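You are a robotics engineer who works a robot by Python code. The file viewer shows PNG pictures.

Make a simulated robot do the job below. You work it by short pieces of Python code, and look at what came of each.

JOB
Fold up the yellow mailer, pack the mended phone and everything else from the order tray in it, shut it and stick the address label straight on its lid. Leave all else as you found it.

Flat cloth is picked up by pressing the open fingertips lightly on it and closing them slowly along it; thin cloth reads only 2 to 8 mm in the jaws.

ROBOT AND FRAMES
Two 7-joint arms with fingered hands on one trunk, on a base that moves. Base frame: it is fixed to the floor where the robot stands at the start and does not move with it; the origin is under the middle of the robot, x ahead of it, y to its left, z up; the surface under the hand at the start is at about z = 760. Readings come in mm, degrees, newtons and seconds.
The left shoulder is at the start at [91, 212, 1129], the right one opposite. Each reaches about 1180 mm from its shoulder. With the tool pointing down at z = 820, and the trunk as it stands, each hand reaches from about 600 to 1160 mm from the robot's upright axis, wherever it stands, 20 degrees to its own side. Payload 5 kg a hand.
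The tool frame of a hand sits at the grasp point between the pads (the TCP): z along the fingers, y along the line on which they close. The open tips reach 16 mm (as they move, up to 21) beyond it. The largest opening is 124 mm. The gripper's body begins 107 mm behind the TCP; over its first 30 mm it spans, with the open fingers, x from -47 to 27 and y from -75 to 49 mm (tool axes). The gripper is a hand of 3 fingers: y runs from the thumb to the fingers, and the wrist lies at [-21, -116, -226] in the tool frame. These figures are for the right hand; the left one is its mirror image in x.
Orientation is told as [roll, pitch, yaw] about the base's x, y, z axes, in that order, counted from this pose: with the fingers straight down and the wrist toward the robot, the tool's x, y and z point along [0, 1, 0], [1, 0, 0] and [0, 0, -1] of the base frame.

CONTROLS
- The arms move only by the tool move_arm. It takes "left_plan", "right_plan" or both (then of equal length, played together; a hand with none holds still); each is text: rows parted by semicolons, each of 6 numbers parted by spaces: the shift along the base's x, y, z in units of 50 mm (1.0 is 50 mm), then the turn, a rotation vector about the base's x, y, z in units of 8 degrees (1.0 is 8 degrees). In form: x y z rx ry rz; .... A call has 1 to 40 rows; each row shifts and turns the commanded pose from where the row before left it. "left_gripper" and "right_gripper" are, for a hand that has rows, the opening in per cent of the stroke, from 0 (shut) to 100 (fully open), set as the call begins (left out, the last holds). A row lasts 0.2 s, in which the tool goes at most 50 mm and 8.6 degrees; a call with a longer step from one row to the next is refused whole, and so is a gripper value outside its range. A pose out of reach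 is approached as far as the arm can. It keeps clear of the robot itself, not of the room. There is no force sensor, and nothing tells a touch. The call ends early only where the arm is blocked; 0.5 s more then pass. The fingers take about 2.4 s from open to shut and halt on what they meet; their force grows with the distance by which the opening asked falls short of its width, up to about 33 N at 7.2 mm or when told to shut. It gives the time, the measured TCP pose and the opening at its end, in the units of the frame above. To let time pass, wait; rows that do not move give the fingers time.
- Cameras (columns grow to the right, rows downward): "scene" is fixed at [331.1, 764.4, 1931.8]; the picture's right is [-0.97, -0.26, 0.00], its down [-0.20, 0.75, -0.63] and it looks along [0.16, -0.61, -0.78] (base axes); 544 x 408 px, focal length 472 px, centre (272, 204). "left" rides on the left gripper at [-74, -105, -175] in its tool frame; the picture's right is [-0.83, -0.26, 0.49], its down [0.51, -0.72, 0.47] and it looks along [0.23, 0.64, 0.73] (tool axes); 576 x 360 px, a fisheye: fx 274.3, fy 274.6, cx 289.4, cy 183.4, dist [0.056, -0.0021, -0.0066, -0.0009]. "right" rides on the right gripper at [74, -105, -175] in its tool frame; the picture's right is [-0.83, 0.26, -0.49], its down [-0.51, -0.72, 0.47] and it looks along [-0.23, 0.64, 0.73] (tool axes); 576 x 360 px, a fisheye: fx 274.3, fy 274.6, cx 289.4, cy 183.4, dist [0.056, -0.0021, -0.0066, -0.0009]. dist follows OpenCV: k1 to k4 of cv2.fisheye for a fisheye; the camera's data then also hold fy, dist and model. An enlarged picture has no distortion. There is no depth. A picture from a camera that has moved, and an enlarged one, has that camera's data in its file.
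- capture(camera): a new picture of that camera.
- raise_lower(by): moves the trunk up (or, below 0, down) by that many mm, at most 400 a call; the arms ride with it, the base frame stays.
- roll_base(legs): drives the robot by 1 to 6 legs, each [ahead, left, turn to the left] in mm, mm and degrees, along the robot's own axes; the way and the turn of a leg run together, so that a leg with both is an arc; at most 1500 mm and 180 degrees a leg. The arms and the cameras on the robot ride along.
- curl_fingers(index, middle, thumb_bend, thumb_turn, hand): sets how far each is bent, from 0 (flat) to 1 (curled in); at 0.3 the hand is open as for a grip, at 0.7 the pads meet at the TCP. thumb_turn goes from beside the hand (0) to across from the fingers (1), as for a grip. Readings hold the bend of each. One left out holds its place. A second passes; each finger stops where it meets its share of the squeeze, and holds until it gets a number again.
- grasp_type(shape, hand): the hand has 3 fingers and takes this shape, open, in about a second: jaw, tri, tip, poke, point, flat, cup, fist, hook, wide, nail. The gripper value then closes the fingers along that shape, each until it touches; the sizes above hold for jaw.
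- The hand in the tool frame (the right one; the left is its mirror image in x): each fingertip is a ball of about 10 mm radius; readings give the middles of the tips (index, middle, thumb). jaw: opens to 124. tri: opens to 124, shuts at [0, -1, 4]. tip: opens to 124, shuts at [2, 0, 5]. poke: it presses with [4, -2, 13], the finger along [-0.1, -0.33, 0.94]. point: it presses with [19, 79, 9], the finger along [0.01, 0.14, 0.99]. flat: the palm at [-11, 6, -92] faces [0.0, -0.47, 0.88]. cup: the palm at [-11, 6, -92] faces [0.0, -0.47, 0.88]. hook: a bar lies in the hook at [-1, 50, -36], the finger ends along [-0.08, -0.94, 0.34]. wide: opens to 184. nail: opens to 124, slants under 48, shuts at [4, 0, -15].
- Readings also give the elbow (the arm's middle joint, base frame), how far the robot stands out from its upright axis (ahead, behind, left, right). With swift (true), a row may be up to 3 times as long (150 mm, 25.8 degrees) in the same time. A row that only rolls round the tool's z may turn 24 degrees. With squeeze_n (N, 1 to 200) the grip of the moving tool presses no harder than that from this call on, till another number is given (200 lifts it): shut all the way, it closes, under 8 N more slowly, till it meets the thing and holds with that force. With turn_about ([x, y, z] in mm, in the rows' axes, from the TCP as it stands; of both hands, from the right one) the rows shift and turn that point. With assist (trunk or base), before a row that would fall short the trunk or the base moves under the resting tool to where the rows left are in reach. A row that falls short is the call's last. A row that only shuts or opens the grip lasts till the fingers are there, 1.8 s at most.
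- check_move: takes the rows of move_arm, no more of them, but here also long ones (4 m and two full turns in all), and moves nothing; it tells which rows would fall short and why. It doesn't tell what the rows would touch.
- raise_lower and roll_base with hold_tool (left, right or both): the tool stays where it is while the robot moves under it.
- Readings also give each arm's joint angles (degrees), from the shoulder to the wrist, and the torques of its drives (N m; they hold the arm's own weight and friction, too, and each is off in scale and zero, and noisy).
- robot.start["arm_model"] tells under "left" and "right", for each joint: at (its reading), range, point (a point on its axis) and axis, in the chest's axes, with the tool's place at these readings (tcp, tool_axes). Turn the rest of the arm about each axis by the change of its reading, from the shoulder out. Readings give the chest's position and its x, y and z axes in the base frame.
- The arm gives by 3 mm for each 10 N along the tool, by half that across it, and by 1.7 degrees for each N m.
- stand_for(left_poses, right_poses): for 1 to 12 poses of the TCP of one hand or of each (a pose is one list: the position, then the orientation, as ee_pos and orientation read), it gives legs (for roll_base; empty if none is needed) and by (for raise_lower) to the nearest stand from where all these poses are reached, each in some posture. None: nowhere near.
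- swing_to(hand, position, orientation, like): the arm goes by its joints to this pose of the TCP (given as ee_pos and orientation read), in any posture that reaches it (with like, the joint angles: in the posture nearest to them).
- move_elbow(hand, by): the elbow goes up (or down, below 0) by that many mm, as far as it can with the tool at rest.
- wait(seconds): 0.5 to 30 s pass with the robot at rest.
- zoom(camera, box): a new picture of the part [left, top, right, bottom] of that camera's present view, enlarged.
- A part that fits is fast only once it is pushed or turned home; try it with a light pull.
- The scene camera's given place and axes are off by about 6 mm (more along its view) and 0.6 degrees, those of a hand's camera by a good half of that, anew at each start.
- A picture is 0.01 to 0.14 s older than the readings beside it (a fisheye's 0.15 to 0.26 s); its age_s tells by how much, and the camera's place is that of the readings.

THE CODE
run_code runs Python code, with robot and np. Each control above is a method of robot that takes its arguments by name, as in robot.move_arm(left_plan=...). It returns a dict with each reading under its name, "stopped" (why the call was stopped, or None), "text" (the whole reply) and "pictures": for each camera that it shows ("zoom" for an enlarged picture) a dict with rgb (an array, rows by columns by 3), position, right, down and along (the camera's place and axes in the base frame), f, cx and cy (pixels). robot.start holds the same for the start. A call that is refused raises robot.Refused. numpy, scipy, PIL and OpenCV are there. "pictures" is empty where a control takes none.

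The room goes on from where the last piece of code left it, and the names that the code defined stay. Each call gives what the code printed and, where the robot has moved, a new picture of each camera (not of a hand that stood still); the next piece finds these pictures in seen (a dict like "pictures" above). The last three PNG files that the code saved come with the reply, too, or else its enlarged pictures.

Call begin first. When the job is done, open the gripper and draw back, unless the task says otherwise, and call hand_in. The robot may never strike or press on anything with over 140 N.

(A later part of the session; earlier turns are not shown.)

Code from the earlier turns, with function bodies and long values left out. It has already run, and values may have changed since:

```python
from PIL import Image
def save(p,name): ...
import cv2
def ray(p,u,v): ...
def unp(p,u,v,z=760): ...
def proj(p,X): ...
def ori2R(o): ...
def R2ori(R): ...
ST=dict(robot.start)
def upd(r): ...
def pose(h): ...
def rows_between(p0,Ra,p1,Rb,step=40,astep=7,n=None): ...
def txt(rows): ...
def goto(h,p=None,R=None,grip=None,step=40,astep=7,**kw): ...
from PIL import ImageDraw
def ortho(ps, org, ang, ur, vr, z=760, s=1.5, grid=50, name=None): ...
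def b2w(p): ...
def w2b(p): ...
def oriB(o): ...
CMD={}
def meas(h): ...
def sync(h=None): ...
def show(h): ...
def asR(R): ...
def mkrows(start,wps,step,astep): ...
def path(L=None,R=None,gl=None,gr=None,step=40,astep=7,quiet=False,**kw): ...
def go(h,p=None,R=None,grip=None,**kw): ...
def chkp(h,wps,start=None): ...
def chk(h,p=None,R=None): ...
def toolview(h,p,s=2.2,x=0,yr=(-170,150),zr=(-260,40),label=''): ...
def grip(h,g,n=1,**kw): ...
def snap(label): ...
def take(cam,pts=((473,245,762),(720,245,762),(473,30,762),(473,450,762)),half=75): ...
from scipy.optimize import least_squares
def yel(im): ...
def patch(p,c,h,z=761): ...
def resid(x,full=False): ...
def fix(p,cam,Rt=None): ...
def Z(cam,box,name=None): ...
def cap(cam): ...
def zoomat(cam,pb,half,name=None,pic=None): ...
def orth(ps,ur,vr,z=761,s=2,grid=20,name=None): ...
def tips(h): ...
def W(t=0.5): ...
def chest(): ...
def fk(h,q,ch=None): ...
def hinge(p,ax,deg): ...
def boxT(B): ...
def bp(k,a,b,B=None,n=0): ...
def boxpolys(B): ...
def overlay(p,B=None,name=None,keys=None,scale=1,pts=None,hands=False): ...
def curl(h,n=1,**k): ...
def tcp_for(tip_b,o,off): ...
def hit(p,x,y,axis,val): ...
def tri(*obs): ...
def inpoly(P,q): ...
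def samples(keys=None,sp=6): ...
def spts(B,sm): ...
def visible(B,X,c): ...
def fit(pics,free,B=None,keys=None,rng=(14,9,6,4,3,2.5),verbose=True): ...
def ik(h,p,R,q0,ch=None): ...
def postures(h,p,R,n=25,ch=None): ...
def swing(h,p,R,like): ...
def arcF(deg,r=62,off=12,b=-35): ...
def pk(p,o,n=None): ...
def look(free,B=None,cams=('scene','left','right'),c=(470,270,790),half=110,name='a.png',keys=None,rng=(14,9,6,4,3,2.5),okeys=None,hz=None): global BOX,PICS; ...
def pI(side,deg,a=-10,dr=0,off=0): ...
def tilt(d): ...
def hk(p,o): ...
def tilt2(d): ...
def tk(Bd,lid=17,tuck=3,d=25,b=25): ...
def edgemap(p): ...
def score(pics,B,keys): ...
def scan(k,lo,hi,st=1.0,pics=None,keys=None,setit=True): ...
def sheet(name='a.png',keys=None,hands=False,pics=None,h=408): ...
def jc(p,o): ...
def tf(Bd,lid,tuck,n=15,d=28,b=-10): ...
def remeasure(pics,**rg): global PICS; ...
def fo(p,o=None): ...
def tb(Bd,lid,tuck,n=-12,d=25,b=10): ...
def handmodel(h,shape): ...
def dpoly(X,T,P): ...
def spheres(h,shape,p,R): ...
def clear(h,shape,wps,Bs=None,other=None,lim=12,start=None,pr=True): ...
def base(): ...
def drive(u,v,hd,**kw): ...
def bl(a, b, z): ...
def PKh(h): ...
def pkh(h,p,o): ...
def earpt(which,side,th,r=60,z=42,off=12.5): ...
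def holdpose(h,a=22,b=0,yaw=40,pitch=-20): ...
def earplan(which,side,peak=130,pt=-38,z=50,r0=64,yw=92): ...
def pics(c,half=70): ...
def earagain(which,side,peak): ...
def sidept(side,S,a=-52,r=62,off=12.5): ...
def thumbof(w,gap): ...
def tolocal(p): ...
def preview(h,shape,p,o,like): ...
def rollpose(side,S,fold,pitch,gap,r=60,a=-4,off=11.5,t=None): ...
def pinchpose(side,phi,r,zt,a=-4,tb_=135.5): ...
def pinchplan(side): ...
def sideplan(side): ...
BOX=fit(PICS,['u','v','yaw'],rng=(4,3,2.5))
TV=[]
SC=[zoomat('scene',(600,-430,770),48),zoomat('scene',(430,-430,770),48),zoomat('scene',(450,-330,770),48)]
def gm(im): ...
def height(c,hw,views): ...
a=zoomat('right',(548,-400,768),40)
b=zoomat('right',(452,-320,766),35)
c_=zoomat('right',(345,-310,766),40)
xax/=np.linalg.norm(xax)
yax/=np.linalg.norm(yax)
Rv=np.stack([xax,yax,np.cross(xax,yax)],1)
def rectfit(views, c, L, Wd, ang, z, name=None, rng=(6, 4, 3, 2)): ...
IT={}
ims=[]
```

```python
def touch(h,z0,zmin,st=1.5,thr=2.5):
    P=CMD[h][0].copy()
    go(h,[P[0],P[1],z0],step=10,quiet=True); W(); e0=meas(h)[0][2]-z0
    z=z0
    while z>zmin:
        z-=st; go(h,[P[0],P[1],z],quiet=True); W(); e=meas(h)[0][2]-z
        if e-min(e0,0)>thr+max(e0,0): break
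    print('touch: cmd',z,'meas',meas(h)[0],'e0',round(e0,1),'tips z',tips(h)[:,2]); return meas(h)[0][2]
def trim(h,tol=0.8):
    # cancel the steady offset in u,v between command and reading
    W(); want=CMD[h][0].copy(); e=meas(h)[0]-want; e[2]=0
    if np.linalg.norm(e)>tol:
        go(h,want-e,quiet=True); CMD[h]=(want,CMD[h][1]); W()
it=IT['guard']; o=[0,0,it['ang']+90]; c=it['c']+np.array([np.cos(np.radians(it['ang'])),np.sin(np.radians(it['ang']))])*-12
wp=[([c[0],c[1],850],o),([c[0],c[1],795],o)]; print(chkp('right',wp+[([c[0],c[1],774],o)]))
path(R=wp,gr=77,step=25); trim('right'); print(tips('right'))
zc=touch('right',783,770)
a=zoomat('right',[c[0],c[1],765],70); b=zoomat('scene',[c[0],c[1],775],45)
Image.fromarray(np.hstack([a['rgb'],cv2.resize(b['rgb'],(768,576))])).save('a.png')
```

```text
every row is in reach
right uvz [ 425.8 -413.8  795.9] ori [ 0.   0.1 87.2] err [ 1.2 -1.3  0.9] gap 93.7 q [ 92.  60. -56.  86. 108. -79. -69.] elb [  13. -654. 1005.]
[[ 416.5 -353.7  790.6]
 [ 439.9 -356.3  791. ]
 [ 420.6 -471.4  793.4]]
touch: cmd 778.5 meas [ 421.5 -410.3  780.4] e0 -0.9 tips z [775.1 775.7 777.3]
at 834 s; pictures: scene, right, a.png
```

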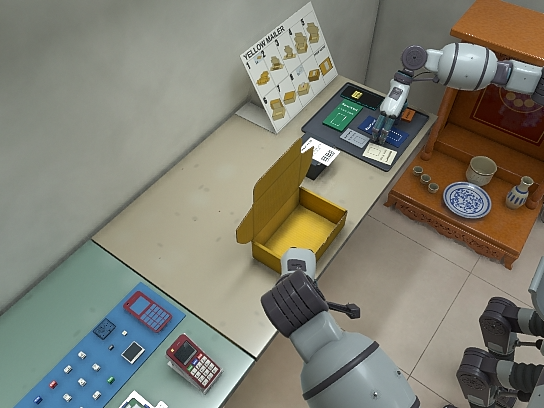

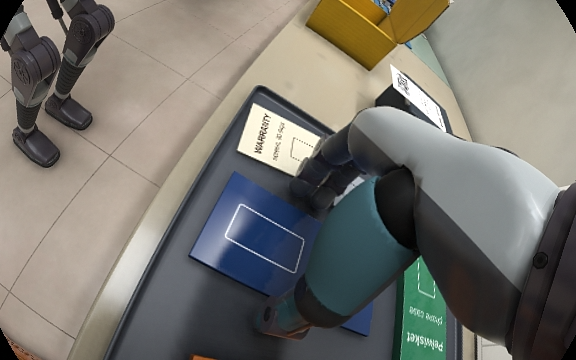

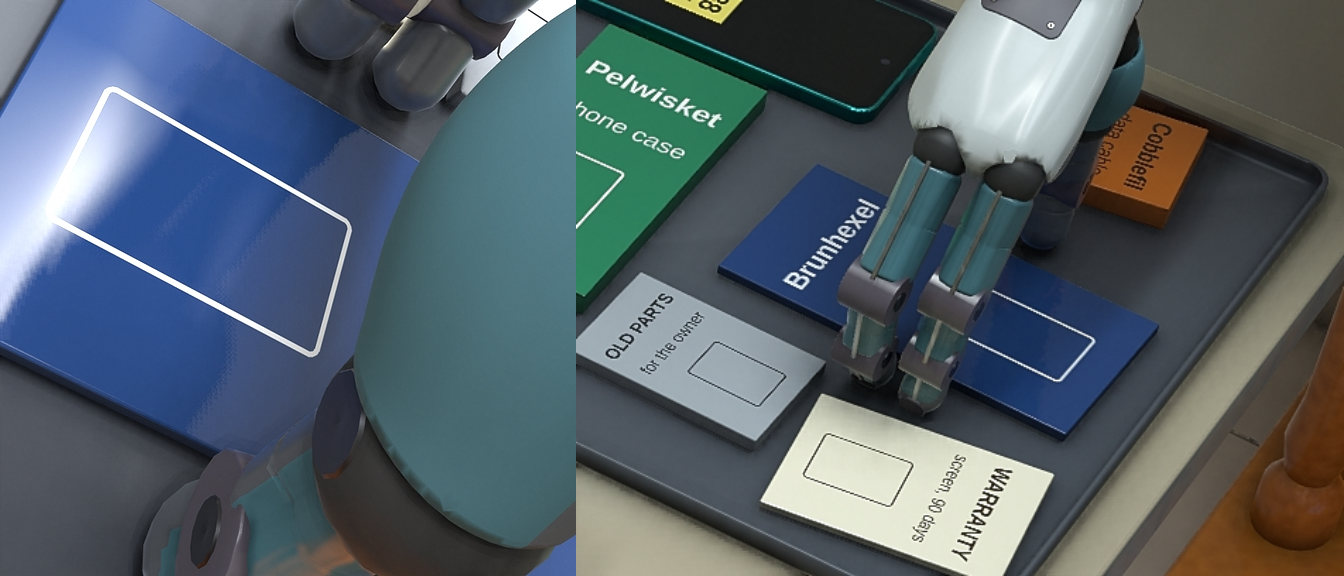

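```python
o=[0,-0.9,it['ang']+90]
for z in (777,775.5,774,772.5,771):
    go('right',[c[0]+1,c[1],z],o,quiet=True); W(); print(z,meas('right')[0],tips('right')[:,2],np.array(ST['right_joint torques']))
    if meas('right')[0][2]-z>3.3: break
```

```text
777 [ 422.  -410.6  779.7] [775.  775.7 776. ] [31.1 13.8 15.1  4.1  0.3  0.1  0.1]
775.5 [ 423.  -411.4  780. ] [773.3 775.3 776.2] [29.3 15.5 14.   2.8  0.1  0.  -0. ]
at 837 s; pictures: scene, right
```

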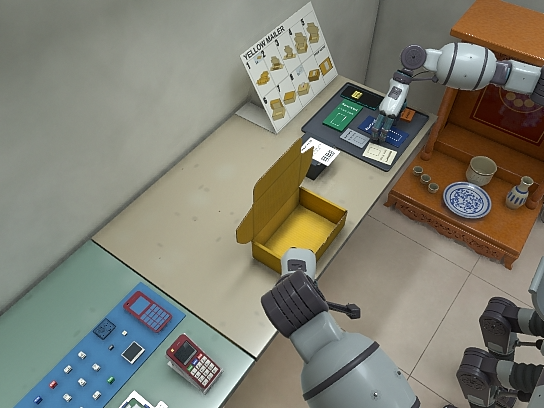

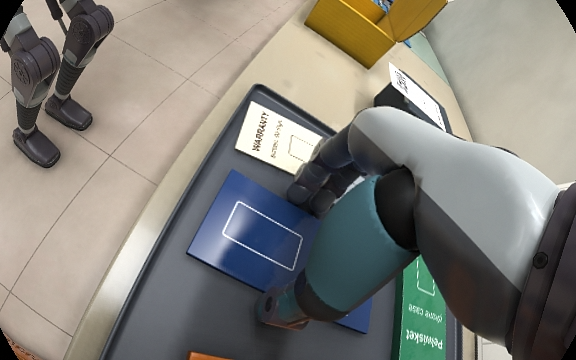

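```python
go('right',[c[0]+1,c[1],777.5],o,quiet=True)
grip('right',0,8,squeeze_n=12); W(); print(ST['right_finger_gap'],tips('right'),meas('right')[0])
go('right',[c[0]+1,c[1],797],o,step=4); W(); print(ST['right_finger_gap'],tips('right'))
a=zoomat('right',[c[0],c[1],780],70); b=zoomat('scene',[c[0],c[1],785],45)
Image.fromarray(np.hstack([a['rgb'],cv2.resize(b['rgb'],(768,576))])).save('a.png')
```

```text
71.6 [[ 415.8 -368.4  774.9]
 [ 440.7 -368.   775.8]
 [ 419.5 -460.7  775.7]] [ 422.3 -412.6  779.7]
right uvz [ 423.5 -412.3  795.4] ori [ 0.1 -0.6 87.2] err [-2.   0.2 -1.6] gap 46.2 q [ 91.  60. -55.  86. 108. -79. -69.] elb [  15. -653. 1001.]
30.9 [[ 416.6 -391.9  791.4]
 [ 439.4 -388.3  791.3]
 [ 422.3 -440.   791.9]]
at 842 s; pictures: scene, right, a.png
```

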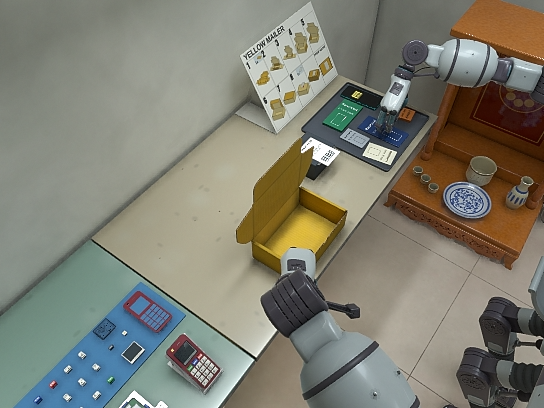

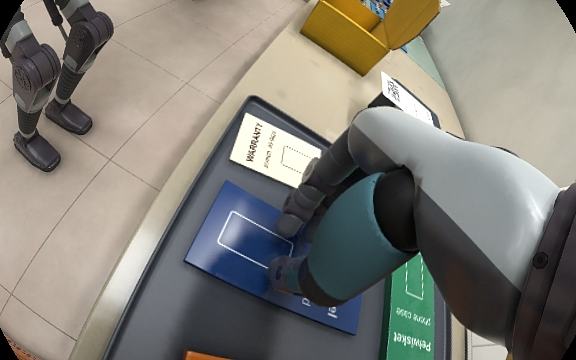

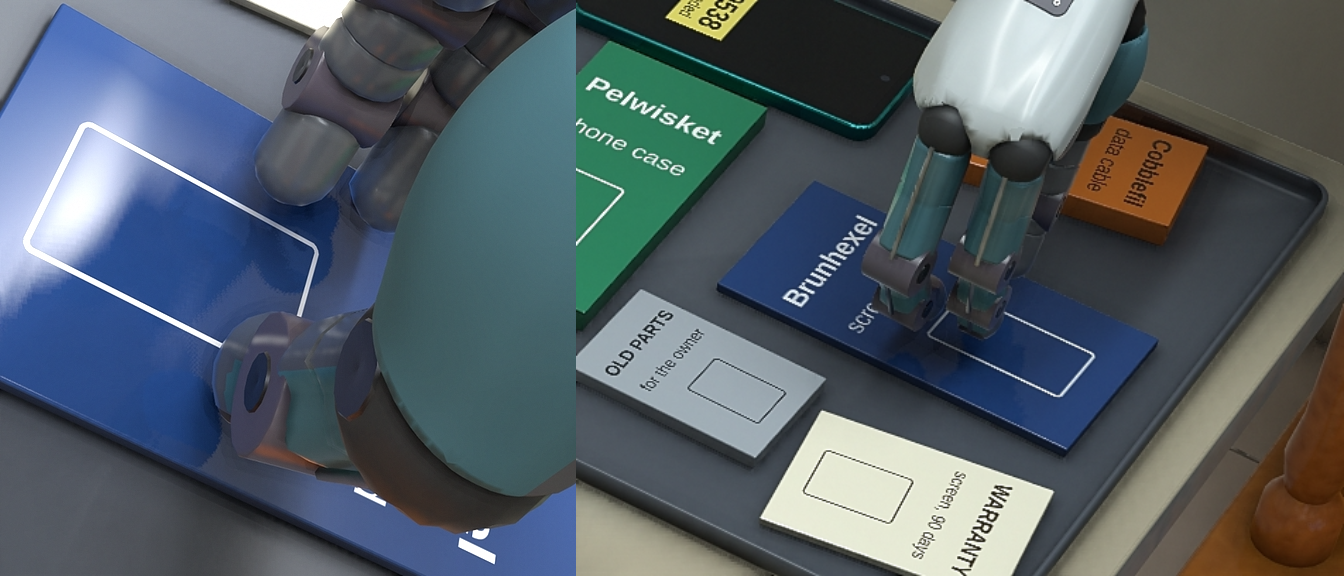

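```python
go('right',CMD['right'][0]+[0,0,50],grip=80)
it=IT['case']; o=[0,-0.7,it['ang']-90]; c=it['c']+[0,2]
wp=[([c[0]-30,c[1],860],o),([c[0],c[1],800],o)]; clear('right',80,wp+[([c[0],c[1],780],o)],lim=15); print(chkp('right',wp+[([c[0],c[1],776],o)]))
path(R=wp,gr=80,step=25); trim('right'); print(tips('right'))
zc=touch('right',784,772,thr=3)
a=zoomat('right',[c[0],c[1],770],70); b=zoomat('scene',[c[0],c[1],775],45)
Image.fromarray(np.hstack([a['rgb'],cv2.resize(b['rgb'],(768,576))])).save('a.png')
```

```text
right uvz [ 420.1 -411.2  847. ] ori [ 0.  -0.5 87.2] err [-5.5  1.4  0. ] gap 41.8 q [ 95.  61. -55.  87. 110. -82. -66.] elb [  15. -662. 1016.]
clear right {'tray': (-11.0, 't2', 2), 'table': (5.4, 'mtip', 2)}
every row is in reach
right uvz [ 590.1 -396.7  800.3] ori [ 0.2 -0.7 -0.2] err [-4.4  2.   0.3] gap 99.8 q [ 98.  52. -64.  86.  53. -62.  35.] elb [  77. -614. 1004.]
[[ 654.3 -390.2  795.3]
 [ 654.8 -414.   794.5]
 [ 536.2 -398.8  794.1]]
touch: cmd 775.0 meas [ 596.8 -398.9  778.8] e0 0.2 tips z [775.6 774.  775. ]
at 857 s; pictures: scene, right, a.png
```

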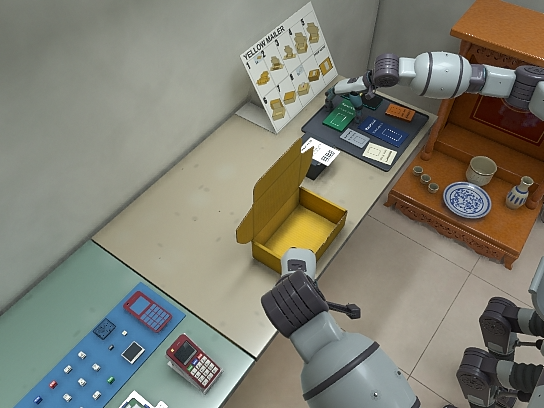

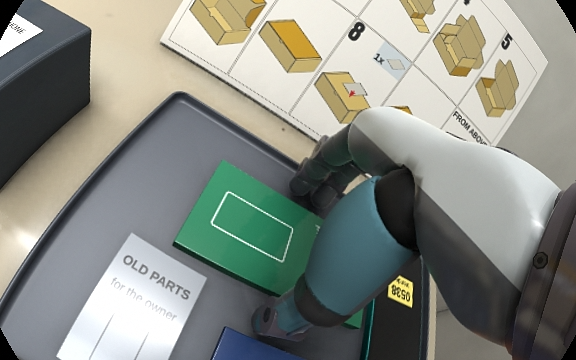

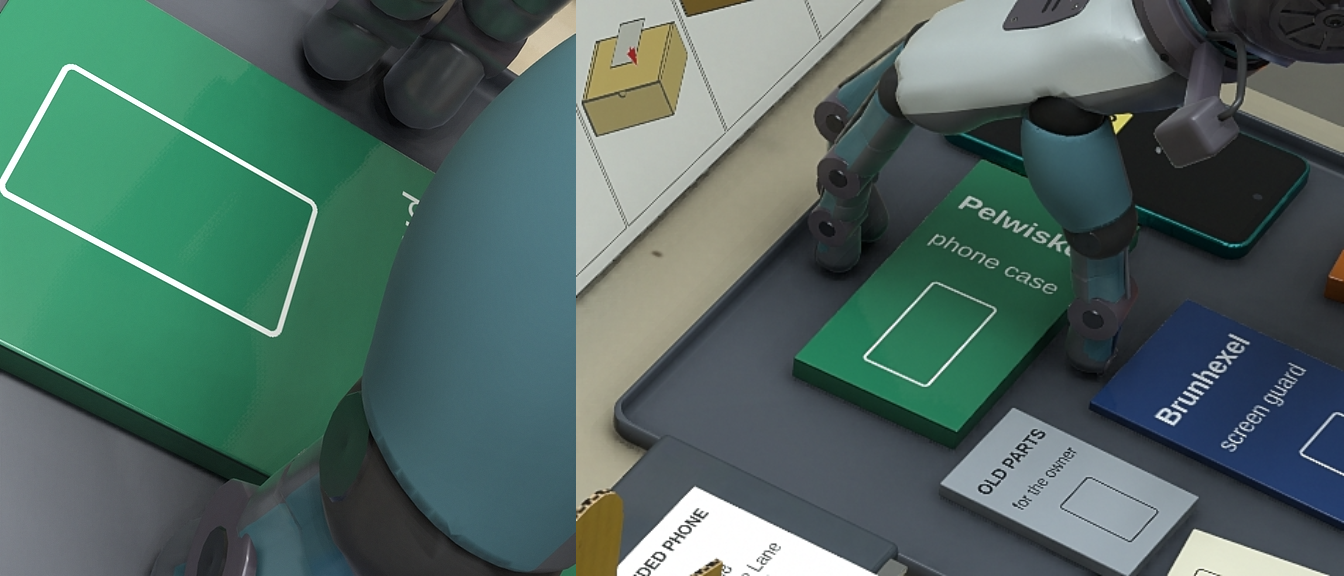

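```python
go('right',[c[0]-1.5,c[1],778],o,quiet=True)
grip('right',0,8,squeeze_n=15); W(); print(ST['right_finger_gap'],tips('right'),meas('right')[0]); ZG=meas('right')[0][2]
go('right',[c[0]-1.5,c[1],805],o,step=5); W(1); print(ST['right_finger_gap'],tips('right'))
a=zoomat('right',[c[0],c[1],795],70); b=zoomat('scene',[c[0],c[1],795],45)
Image.fromarray(np.hstack([a['rgb'],cv2.resize(b['rgb'],(768,576))])).save('a.png')
```

```text
73.6 [[ 640.6 -390.   774.9]
 [ 641.6 -414.9  774.8]
 [ 546.9 -399.4  774.5]] [ 594.8 -398.7  779.4]
right uvz [ 594.3 -399.1  805.8] ori [ 0.2 -0.7 -0.2] err [ 1.3 -0.3  0.8] gap 73.6 q [ 98.  51. -63.  86.  54. -62.  34.] elb [  76. -609. 1000.]
73.6 [[ 640.3 -390.3  801.6]
 [ 641.3 -415.2  801.4]
 [ 546.5 -399.6  800.6]]
at 863 s; pictures: scene, right, a.png
```

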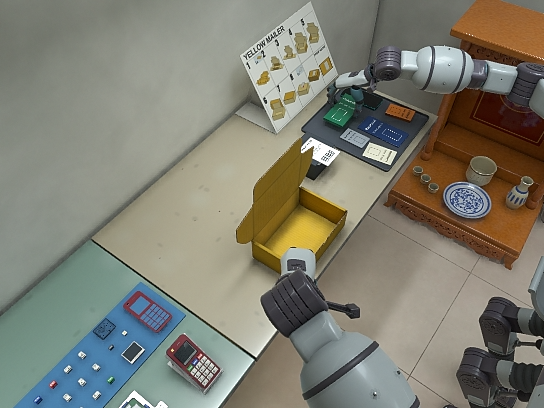

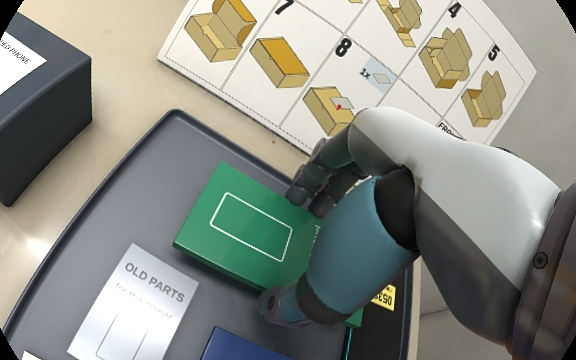

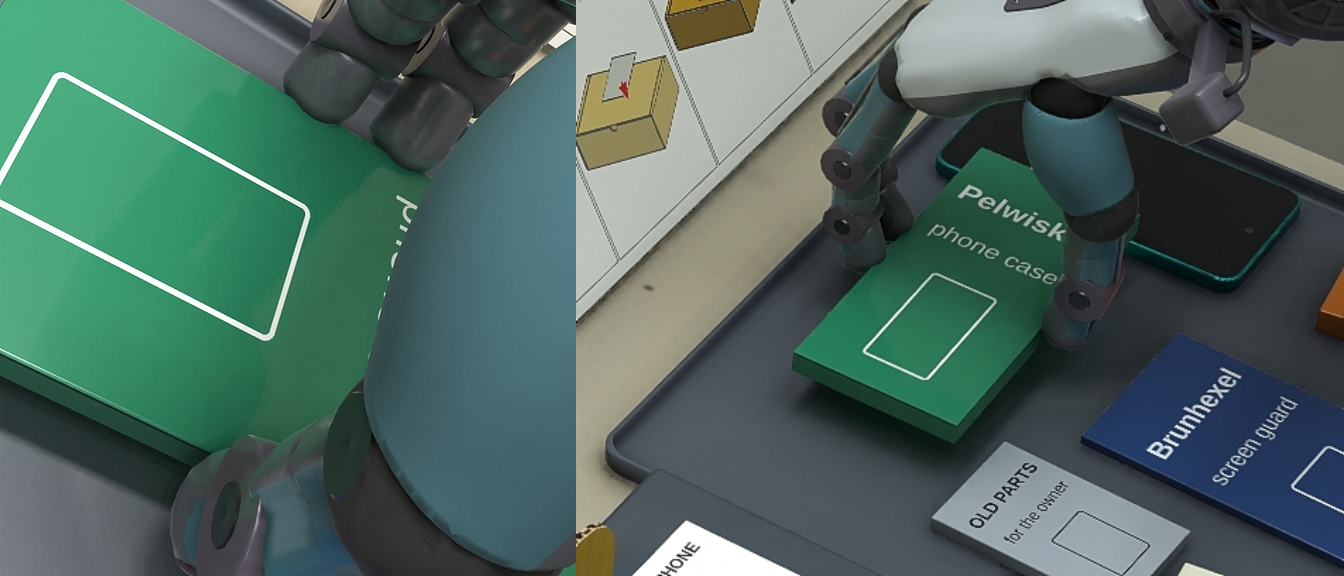

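```python
o=[0,-0.7,BOX['yaw']]
tgt=bl(-6,2,0)
wp=[([590,-399,880],o),([400,-330,900],o),([395,100,900],o),([tgt[0],tgt[1],880],o)]
clear('right',68,wp+[([tgt[0],tgt[1],780],o)],other=(28,),lim=15); print(chkp('right',wp+[([tgt[0],tgt[1],778],o)]))
path(R=wp,step=25); trim('right'); print(ST['right_finger_gap'])
look(['u','v','yaw'],c=(430,150,830),half=80,rng=(4,3,2.5))
```

```text
clear right {'tray': (9.8, 'mtip', 0), 'lid': (7.7, 'm1', 3), 'F': (7.1, 't2', 4), 'B': (8.4, 'm1', 4), 'floor': (3.2, 'mtip', 4), 'table': (5.4, 'mtip', 4)}
every row is in reach
right uvz [423.1 155.8 879.6] ori [ 0.1 -0.6 -0.2] err [ 4.5  1.4 -0.4] gap 73.1 q [108.   8. -74.  98.  37. -99.  78.] elb [ 239. -291. 1002.]
73.1
fit {'u': 424.7, 'v': 152.6, 'yaw': -0.5} n 1503 med 0.87
at 871 s; pictures: scene, right, a.png
```

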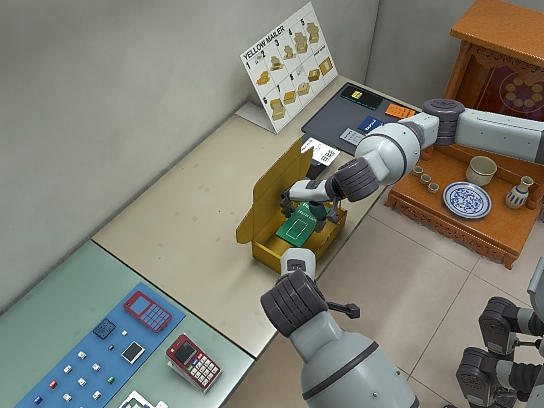

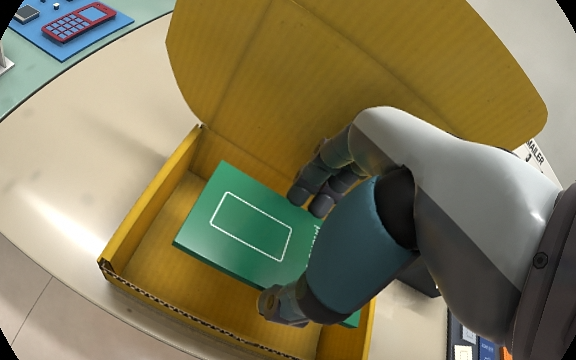

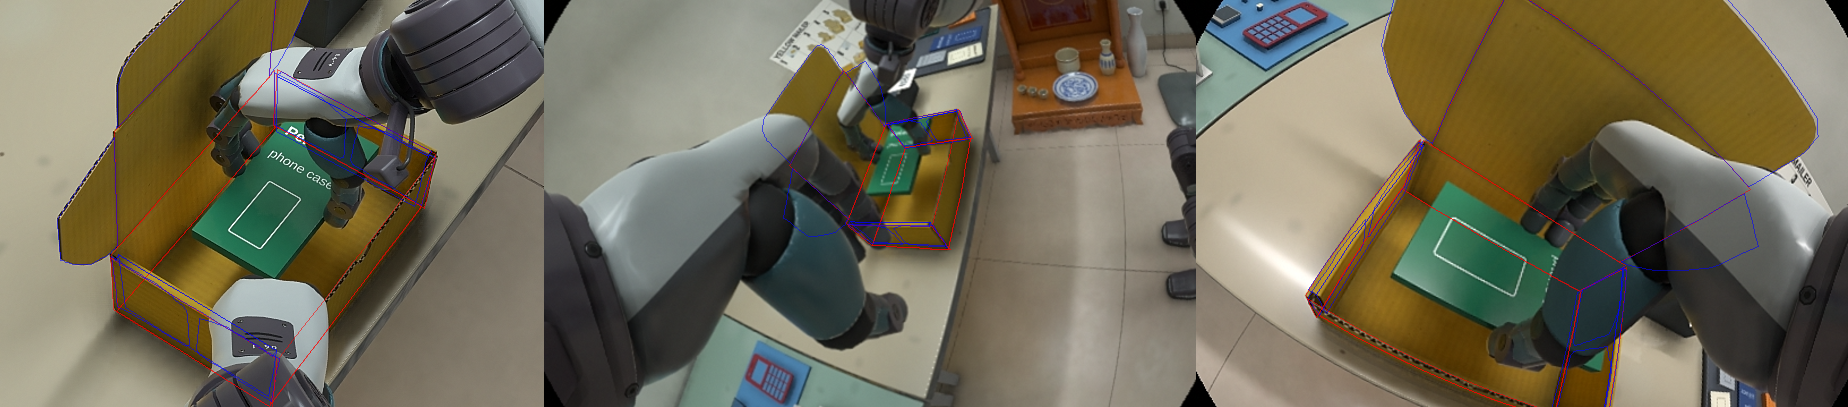

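```python
def lower_release(zt,gopen,up=890):
    P=CMD['right'][0].copy()
    go('right',[P[0],P[1],zt+12],step=12,quiet=True); go('right',[P[0],P[1],zt],step=4); W()
    print('at release',meas('right')[0],ST['right_finger_gap'])
    grip('right',gopen,3); W(); go('right',[P[0],P[1],up],step=12)
lower_release(778,70)
go('right',[380,20,930],step=25); W()
a=zoomat('right',bl(0,0,10),75); b=zoomat('scene',bl(0,0,30),55)
Image.fromarray(np.hstack([a['rgb'],cv2.resize(b['rgb'],(768,576))])).save('a.png')
```

```text
right uvz [415.2 151.7 779.5] ori [ 0.3 -0.6 -0.2] err [-3.4 -2.7  1.5] gap 71.9 q [102.  10. -80.  98.  31. -93.  81.] elb [ 221. -302.  952.]
at release [415.3 151.8 779.4] 71.9
right uvz [416.7 153.5 887.8] ori [ 0.2 -0.7 -0.1] err [-1.9 -0.9 -2.2] gap 86.6 q [ 108.    9.  -74.  100.   38. -100.   78.] elb [ 239. -295. 1002.]
right uvz [377.1  17.3 930. ] ori [ 0.3 -0.7 -0.1] err [-2.9 -2.7  0. ] gap 86.6 q [ 111.   25.  -72.  117.   46. -102.   80.] elb [ 218. -429. 1036.]
at 882 s; pictures: scene, right, a.png
```

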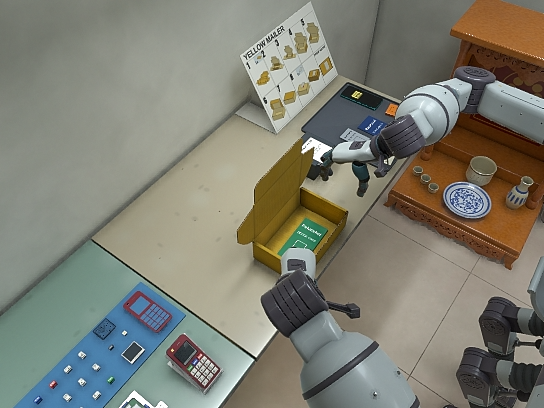

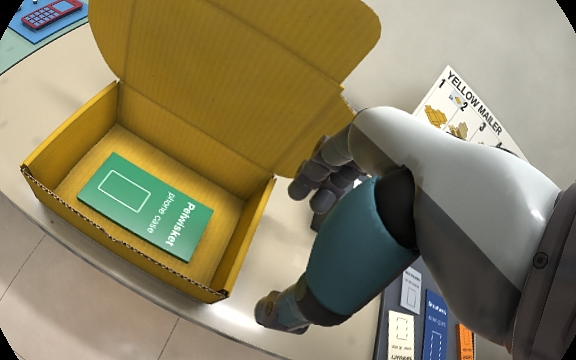

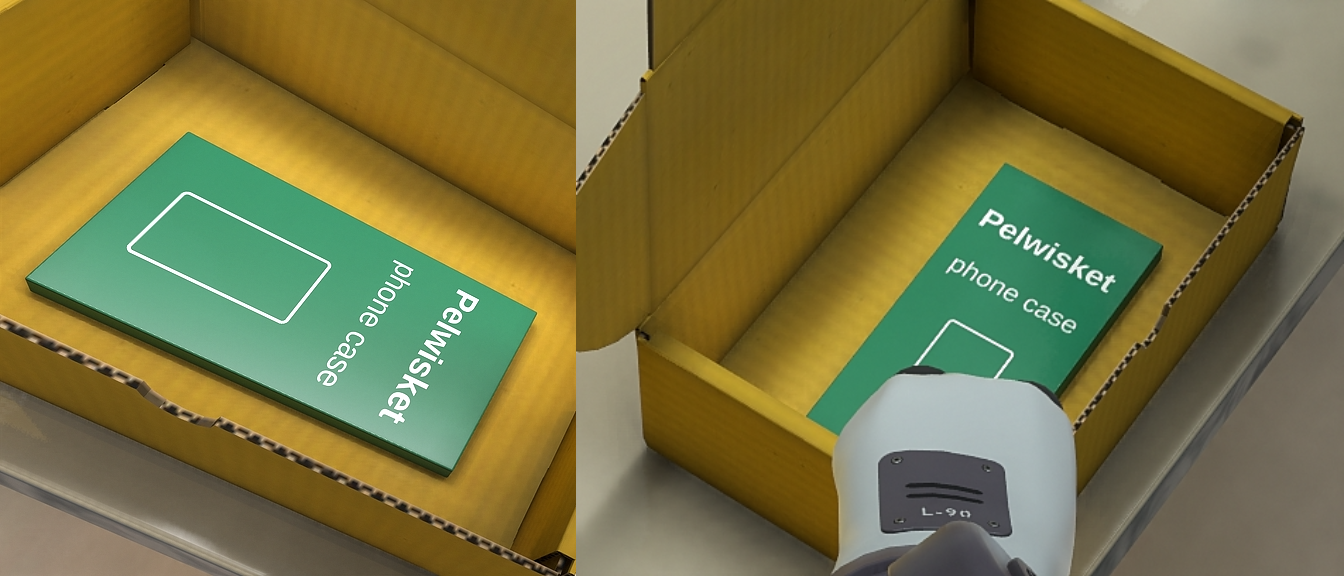

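```python
go('right',[400,-330,920],step=30)
upd(robot.grasp_type(shape='point',hand='right')); W(1.5); print(ST['right_fingertips'])
PT=np.array(ST['right_fingertips'][0]); o=[0,-18,0]; c=IT['phone']['c']+[-3,0]
wp=[(tcp_for([c[0]-20,c[1]+20,860],o,PT),o),(tcp_for([c[0],c[1],800],o,PT),o)]; print(chkp('right',wp))
path(R=wp,step=25); W(); print(tips('right'))
for z in (787,784,782,780,778):
    go('right',tcp_for([c[0],c[1],z],o,PT),o,quiet=True,step=6); W(); e=meas('right')[0][2]-CMD['right'][0][2]; print(z,tips('right')[0],round(e,1),ST['right_fingertips'][0],np.array(ST['right_joint torques'])[:3])
    if tips('right')[0][2]-z>3.5: break
```

```text
right uvz [ 394.  -334.   916.8] ori [ 0.3 -0.6 -0.1] err [-6.  -4.  -3.2] gap 86.6 q [103.  67. -64. 122.  57. -77.  54.] elb [ -12. -683. 1068.]
[[18.9, 76.7, -0.2], [-14.9, -9.0, -67.7], [22.8, 37.3, -33.2]]
every row is in reach
right uvz [ 507.6 -553.4  776.5] ori [  0.  -17.8   0.3] err [-3.9 -3.4  0.4] gap 118.8 q [ 89.  75. -69.  98.  43. -32.  46.] elb [ -82. -708. 1046.]
[[ 580.5 -534.2  799.9]
 [ 478.4 -568.6  838. ]
 [ 532.9 -530.6  819.3]]
787 [ 582.1 -533.5  787.3] 0.6 [18.9, 76.7, -0.2] [26.7 19.9 18.4]
784 [ 581.1 -534.4  783. ] -0.7 [18.9, 76.7, -0.2] [27.  20.4 17.2]
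782 [ 581.  -533.9  781.9] 0.2 [18.9, 76.7, -0.2] [27.5 20.  17.8]
780 [ 581.4 -531.7  780.5] 0.8 [18.9, 76.7, -0.2] [26.9 20.2 18.2]
778 [ 584.9 -534.4  782.4] 2.9 [19.0, 79.5, -0.7] [25.1 19.  17.5]
at 897 s; pictures: scene, right
```

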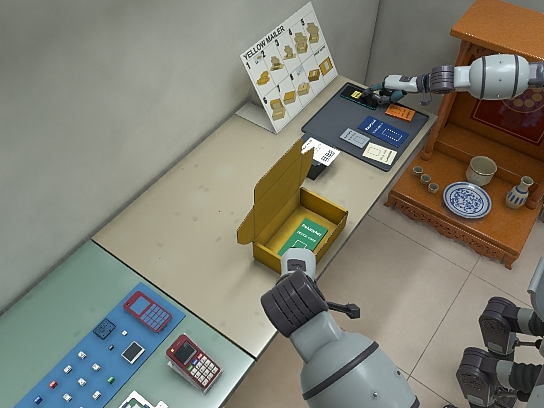

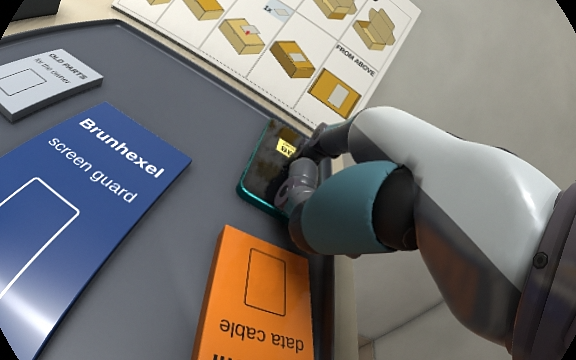

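```python
print(IT); print(BOX); print(o,PT,c)
show('right'); show('left')
```

```text
{'case': {'c': array([ 594.5, -400.7]), 'L': np.float64(160.4156724051373), 'W': np.float64(80.09704529485302), 'ang': np.float64(89.71323398495831), 'z': 773}, 'phone': {'c': array([ 587.3, -531.1]), 'L': np.float64(149.65815206890946), 'W': np.float64(71.46222206985345), 'ang': np.float64(0.3088399977684394), 'z': 770.5}, 'old': {'c': array([ 501.5, -319.9]), 'L': np.float64(90.8062121846625), 'W': np.float64(58.451181008367215), 'ang': np.float64(-2.2028947331997317), 'z': 767}, 'guard': {'c': array([ 436.5, -413.1]), 'L': np.float64(166.3264609504481), 'W': np.float64(82.25800101530731), 'ang': np.float64(-2.6187689547154687), 'z': 765}, 'warr': {'c': array([ 394.5, -303.6]), 'L': np.float64(101.14659629171148), 'W': np.float64(70.73721082968869), 'ang': np.float64(7.121886984552411), 'z': 763.5}, 'cable': {'c': array([ 427. , -531.8]), 'L': np.float64(94.74749904358545), 'W': np.float64(57.70212112106013), 'ang': np.float64(7.47653410091961), 'z': 776}}
{'u': 424.72, 'v': 152.59, 'z': 760.8, 'yaw': -0.51, 'F': 87, 'B': 87, 'eFL': 90, 'eFR': 90, 'eBL': 90, 'eBR': 90, 'SL': 90.0, 'SR': 90.0, 'tL': 90, 'tR': 90, 'IL': 90, 'IR': 90, 'lid': 4, 'tuck': 2.0, 'wL': 0, 'wR': 0, 'pitch': 0, 'roll': 0}
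[0, -18, 0] [18.9 76.7 -0.2] [ 584.3 -531.1]
right uvz [ 509.7 -553.8  757. ] ori [  0.  -18.1   0.3] err [-1.8 -3.8  2.9] gap 0.0 q [ 87.  74. -68.  97.  40. -30.  48.] elb [ -82. -708. 1039.]
left uvz [ 272.1  414.6 1030.8] ori [ -0.   -5.  -55.1] err [ 0.6 -1.1  0. ] gap 35.3 q [144.  92. -95. 111. -61.  70. 143.] elb [-201.  648. 1133.]
at 897 s; pictures: none, as the robot has not moved
```

```python
print(tips('right'))
S1=zoomat('scene',[505,-415,765],75,'s1.png')
pr=cap('right'); save(pr,'r.png')
im=orth([S1],(320,700),(-600,-230),z=768,s=2.5,grid=20,name='o.png')
```

```text
[[ 584.9 -534.4  782.4]
 [ 480.1 -568.9  818.6]
 [ 534.7 -530.9  800.1]]
at 897 s; pictures: s1.png, r.png, o.png
```

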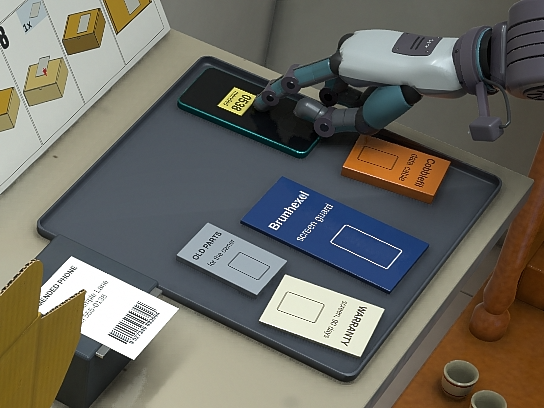

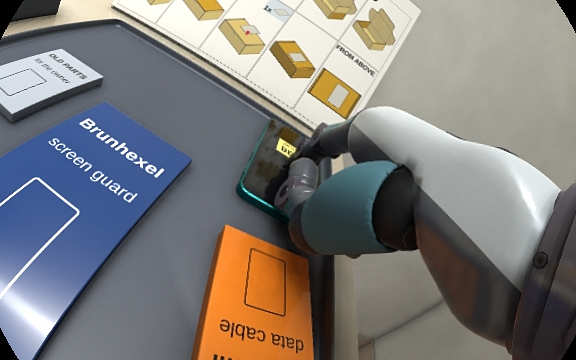

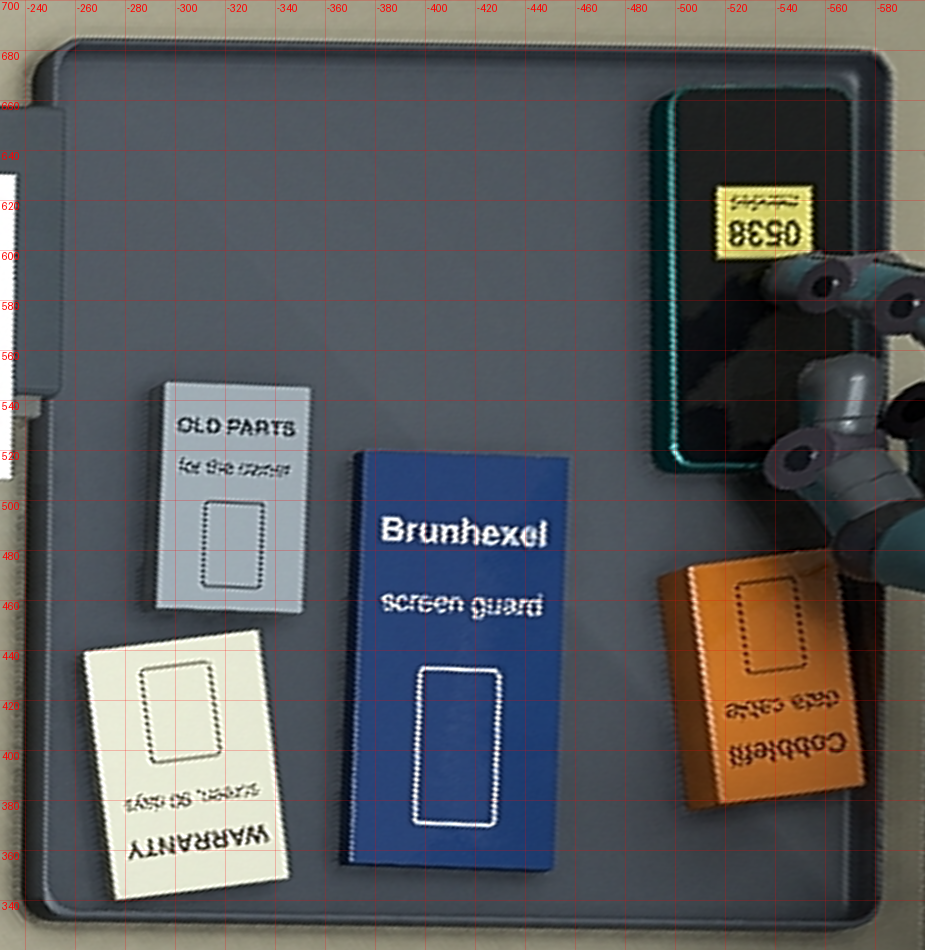

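```python
go('right',tcp_for([c[0]+3,c[1]+36,777.5],o,PT),o,step=3); W()
print(tips('right'))
S1=zoomat('scene',[505,-415,765],75,'s1.png')
im=orth([S1],(320,700),(-600,-230),z=768,s=2,grid=20,name='o.png')
```

```text
right uvz [ 511.9 -517.9  755.9] ori [  0.1 -18.2   0.1] err [-2.5 -3.9  2.3] gap 119.4 q [ 86.  72. -67.  99.  35. -34.  52.] elb [ -70. -701. 1026.]
[[ 585.9 -498.9  781.2]
 [ 482.2 -532.8  817.6]
 [ 537.  -495.1  799.3]]
at 901 s; pictures: scene, right, s1.png, o.png
```

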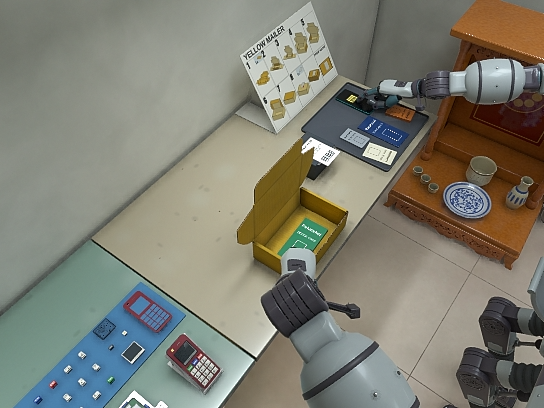

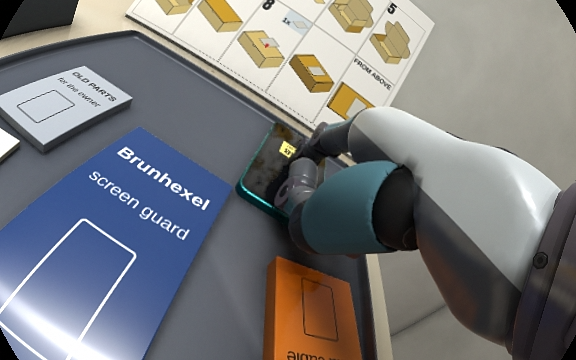

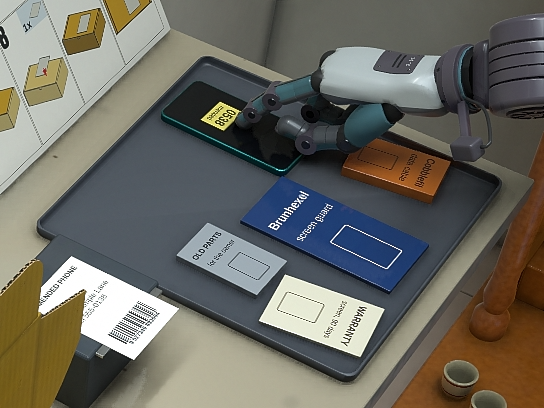

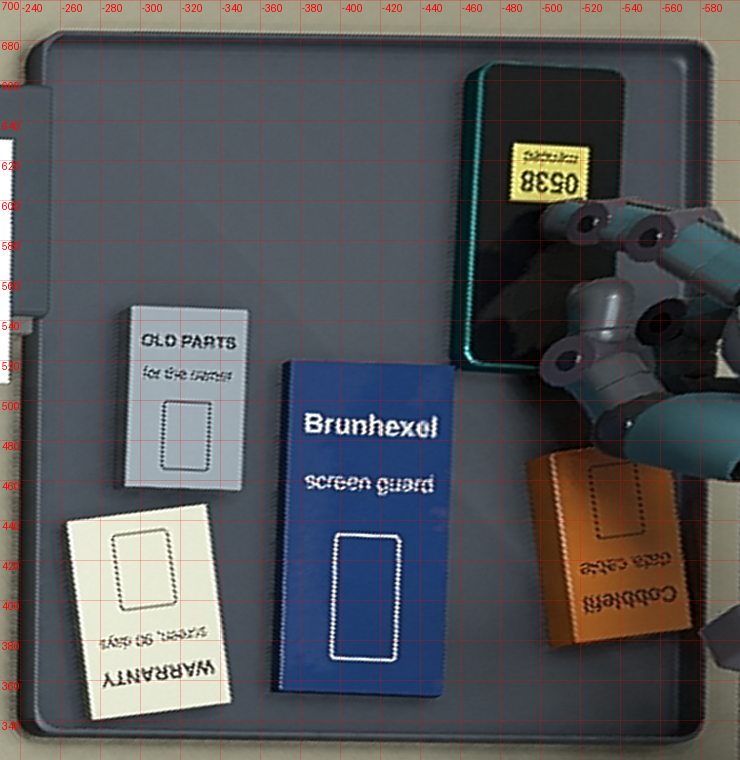

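```python
P=CMD['right'][0].copy()
go('right',[P[0],P[1],P[2]+30],o,step=10,quiet=True)
go('right',[P[0],P[1],860],o,step=25,quiet=True)
upd(robot.grasp_type(shape='jaw',hand='right'))
print(chk('right',[590,-497,870],[0,0,89]))
go('right',[590,-497,870],[0,0,89],grip=80); W()
S1=zoomat('scene',[590,-497,765],45,'s1.png'); pr=cap('right')
x,im=rectfit([S1,pr],(590,-497),150,71.5,-1,770.5); print(x); save(im,'o.png') if False else Image.fromarray(im).save('o.png')
print(tips('right'))
```

```text
every row is in reach
right uvz [ 587.2 -499.4  871.1] ori [ 0.2 -0.2 89.1] err [-2.8 -2.4  1.1] gap 101.9 q [115.  37. -66.  31. 107. -97. -94.] elb [ 177. -521. 1084.]
[ 590.6 -500.6  149.5   71.    -3. ]
[[ 580.7 -441.3  866.4]
 [ 604.2 -440.1  865.7]
 [ 585.9 -559.8  866.8]]
at 908 s; pictures: scene, right, s1.png, o.png
```

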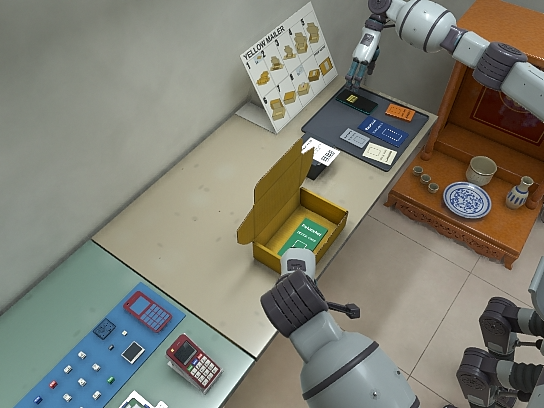

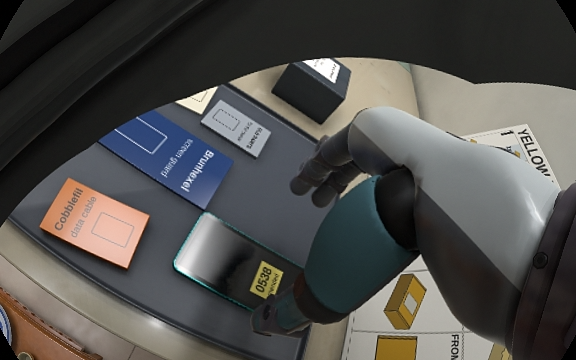

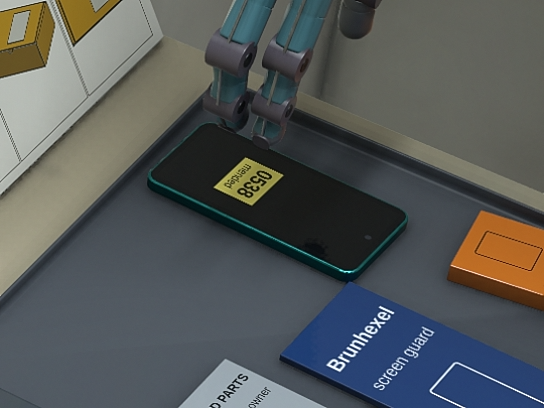

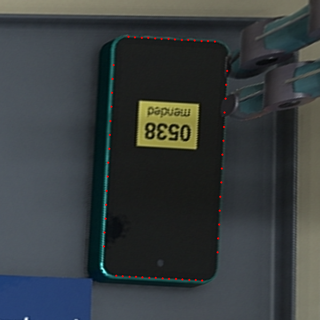

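```python
IT['phone'].update(c=x[:2],ang=x[4])
oy=[0,0,87]
print(chk('right',[588,-500.6,780],oy))
go('right',[588,-500.6,805],oy,grip=68,step=20); trim('right')
print(tips('right'))
go('right',[588,-500.6,785],oy,step=5,quiet=True); trim('right')
go('right',[588,-500.6,780],oy,step=3); W(); print(tips('right'))
S1=zoomat('scene',[590,-497,765],45,'s1.png')
```

```text
every row is in reach
right uvz [ 584.8 -505.2  805.8] ori [ 0.2  0.  86.9] err [-3.2 -4.6  0.8] gap 85.4 q [111.  38. -67.  32. 109. -92. -94.] elb [ 168. -524. 1051.]
[[ 583.9 -449.   801.6]
 [ 607.5 -449.   802.3]
 [ 586.4 -552.8  802.6]]
right uvz [ 588.5 -501.2  782.1] ori [ 0.2  0.1 86.8] err [ 0.5 -0.6  2.1] gap 85.5 q [110.  36. -66.  29. 108. -91. -96.] elb [ 175. -513. 1044.]
[[ 582.9 -449.8  777.5]
 [ 606.4 -449.8  778.2]
 [ 585.5 -553.6  778.7]]
at 915 s; pictures: scene, right, s1.png
```

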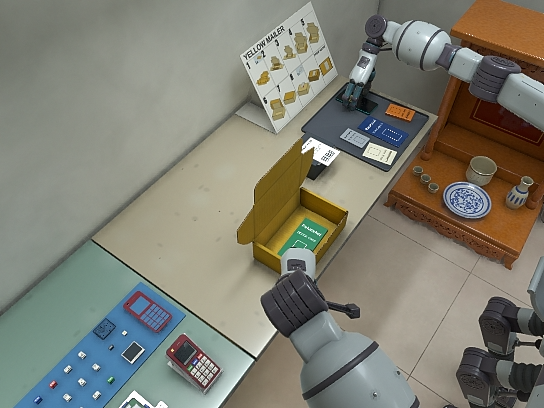

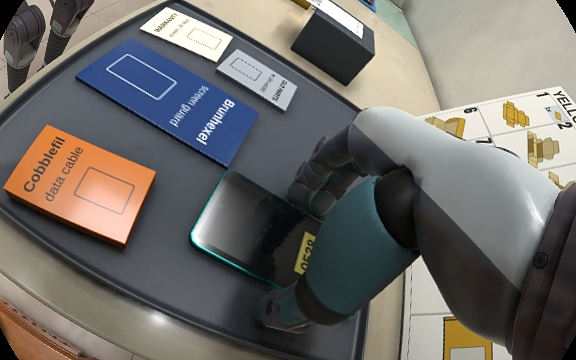

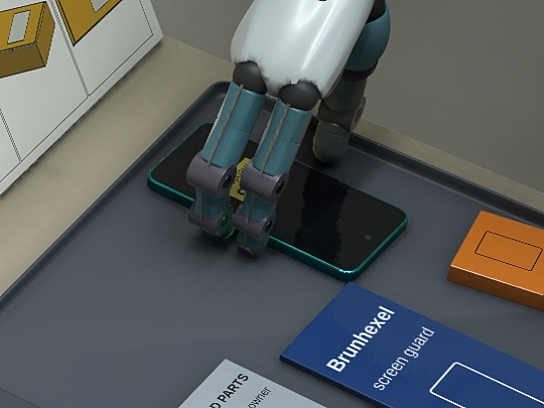

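```python
go('right',[588,-500.6,776.5],oy,step=2); W(); print(tips('right'))
grip('right',0,3,squeeze_n=15); W(); show('right'); print(tips('right'))
go('right',[588,-500.6,795],oy,step=3); W(); print(tips('right'))
S1=zoomat('scene',[590,-497,775],35,'s1.png')
```

```text
right uvz [ 588.9 -500.3  780.9] ori [ 0.1  0.1 86.9] err [0.9 0.3 4.4] gap 85.4 q [110.  36. -66.  29. 108. -91. -97.] elb [ 176. -509. 1043.]
[[ 583.1 -448.9  776.1]
 [ 607.4 -449.9  776.5]
 [ 585.9 -552.7  776.9]]
right uvz [ 588.9 -499.   781. ] ori [ 0.1  0.1 86.9] err [0.9 1.6 4.5] gap 69.4 q [110.  36. -66.  28. 108. -91. -97.] elb [ 178. -512. 1041.]
[[ 583.5 -455.2  776.4]
 [ 607.3 -455.7  776. ]
 [ 586.3 -544.5  776.7]]
right uvz [ 586.6 -500.3  798.2] ori [ 0.1  0.2 86.7] err [-1.4  0.3  3.2] gap 34.3 q [110.  37. -66.  31. 108. -92. -95.] elb [ 168. -519. 1045.]
[[ 579.9 -486.3  793.3]
 [ 602.2 -482.6  793.1]
 [ 584.3 -521.5  794.1]]
at 921 s; pictures: scene, right, s1.png
```

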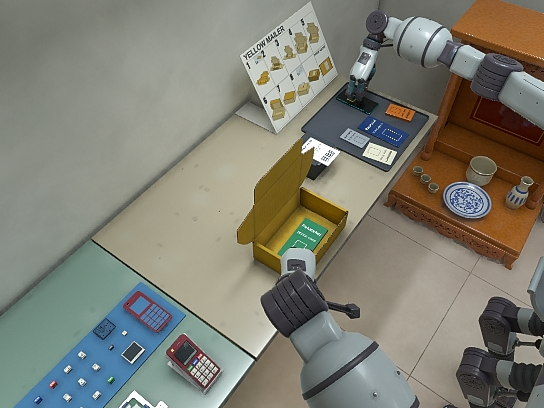

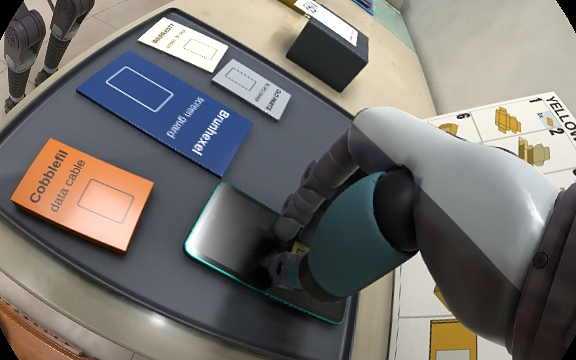

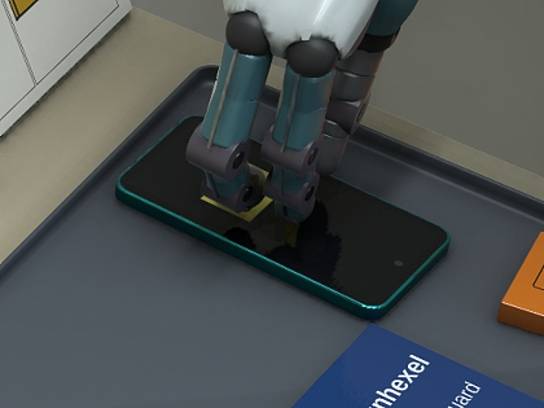

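```python
show('right')
go('right',[588,-500.6,880],oy,step=20,grip=57)
print(chkp('right',[([450,-400,950],[0,0,45]),([380,-120,960],[0,0,0])]))
path(R=[([450,-400,950],[0,0,45]),([380,-120,960],[0,0,0])],step=40)
pl=cap('left'); print(w2b(pl['position']),w2b(pl['along']))
```

```text
right uvz [ 586.7 -500.1  798.1] ori [ 0.1  0.1 86.9] err [-1.3  0.5  3.1] gap 16.0 q [110.  37. -66.  31. 108. -92. -95.] elb [ 168. -519. 1045.]
right uvz [ 587.1 -500.6  881.5] ori [ 0.1  0.3 86.8] err [-0.9  0.   1.5] gap 67.9 q [115.  39. -66.  34. 108. -96. -90.] elb [ 166. -532. 1082.]
every row is in reach
right uvz [ 382.5 -121.4  961.8] ori [ 0.1 -0.1 -0.3] err [ 2.5 -1.4  1.8] gap 68.5 q [118.  44. -75. 123.  56. -93.  75.] elb [ 149. -558. 1100.]
[ 147.4  470.5 1196.1] [ 0.6 -0.4 -0.7]
at 926 s; pictures: scene, right
```

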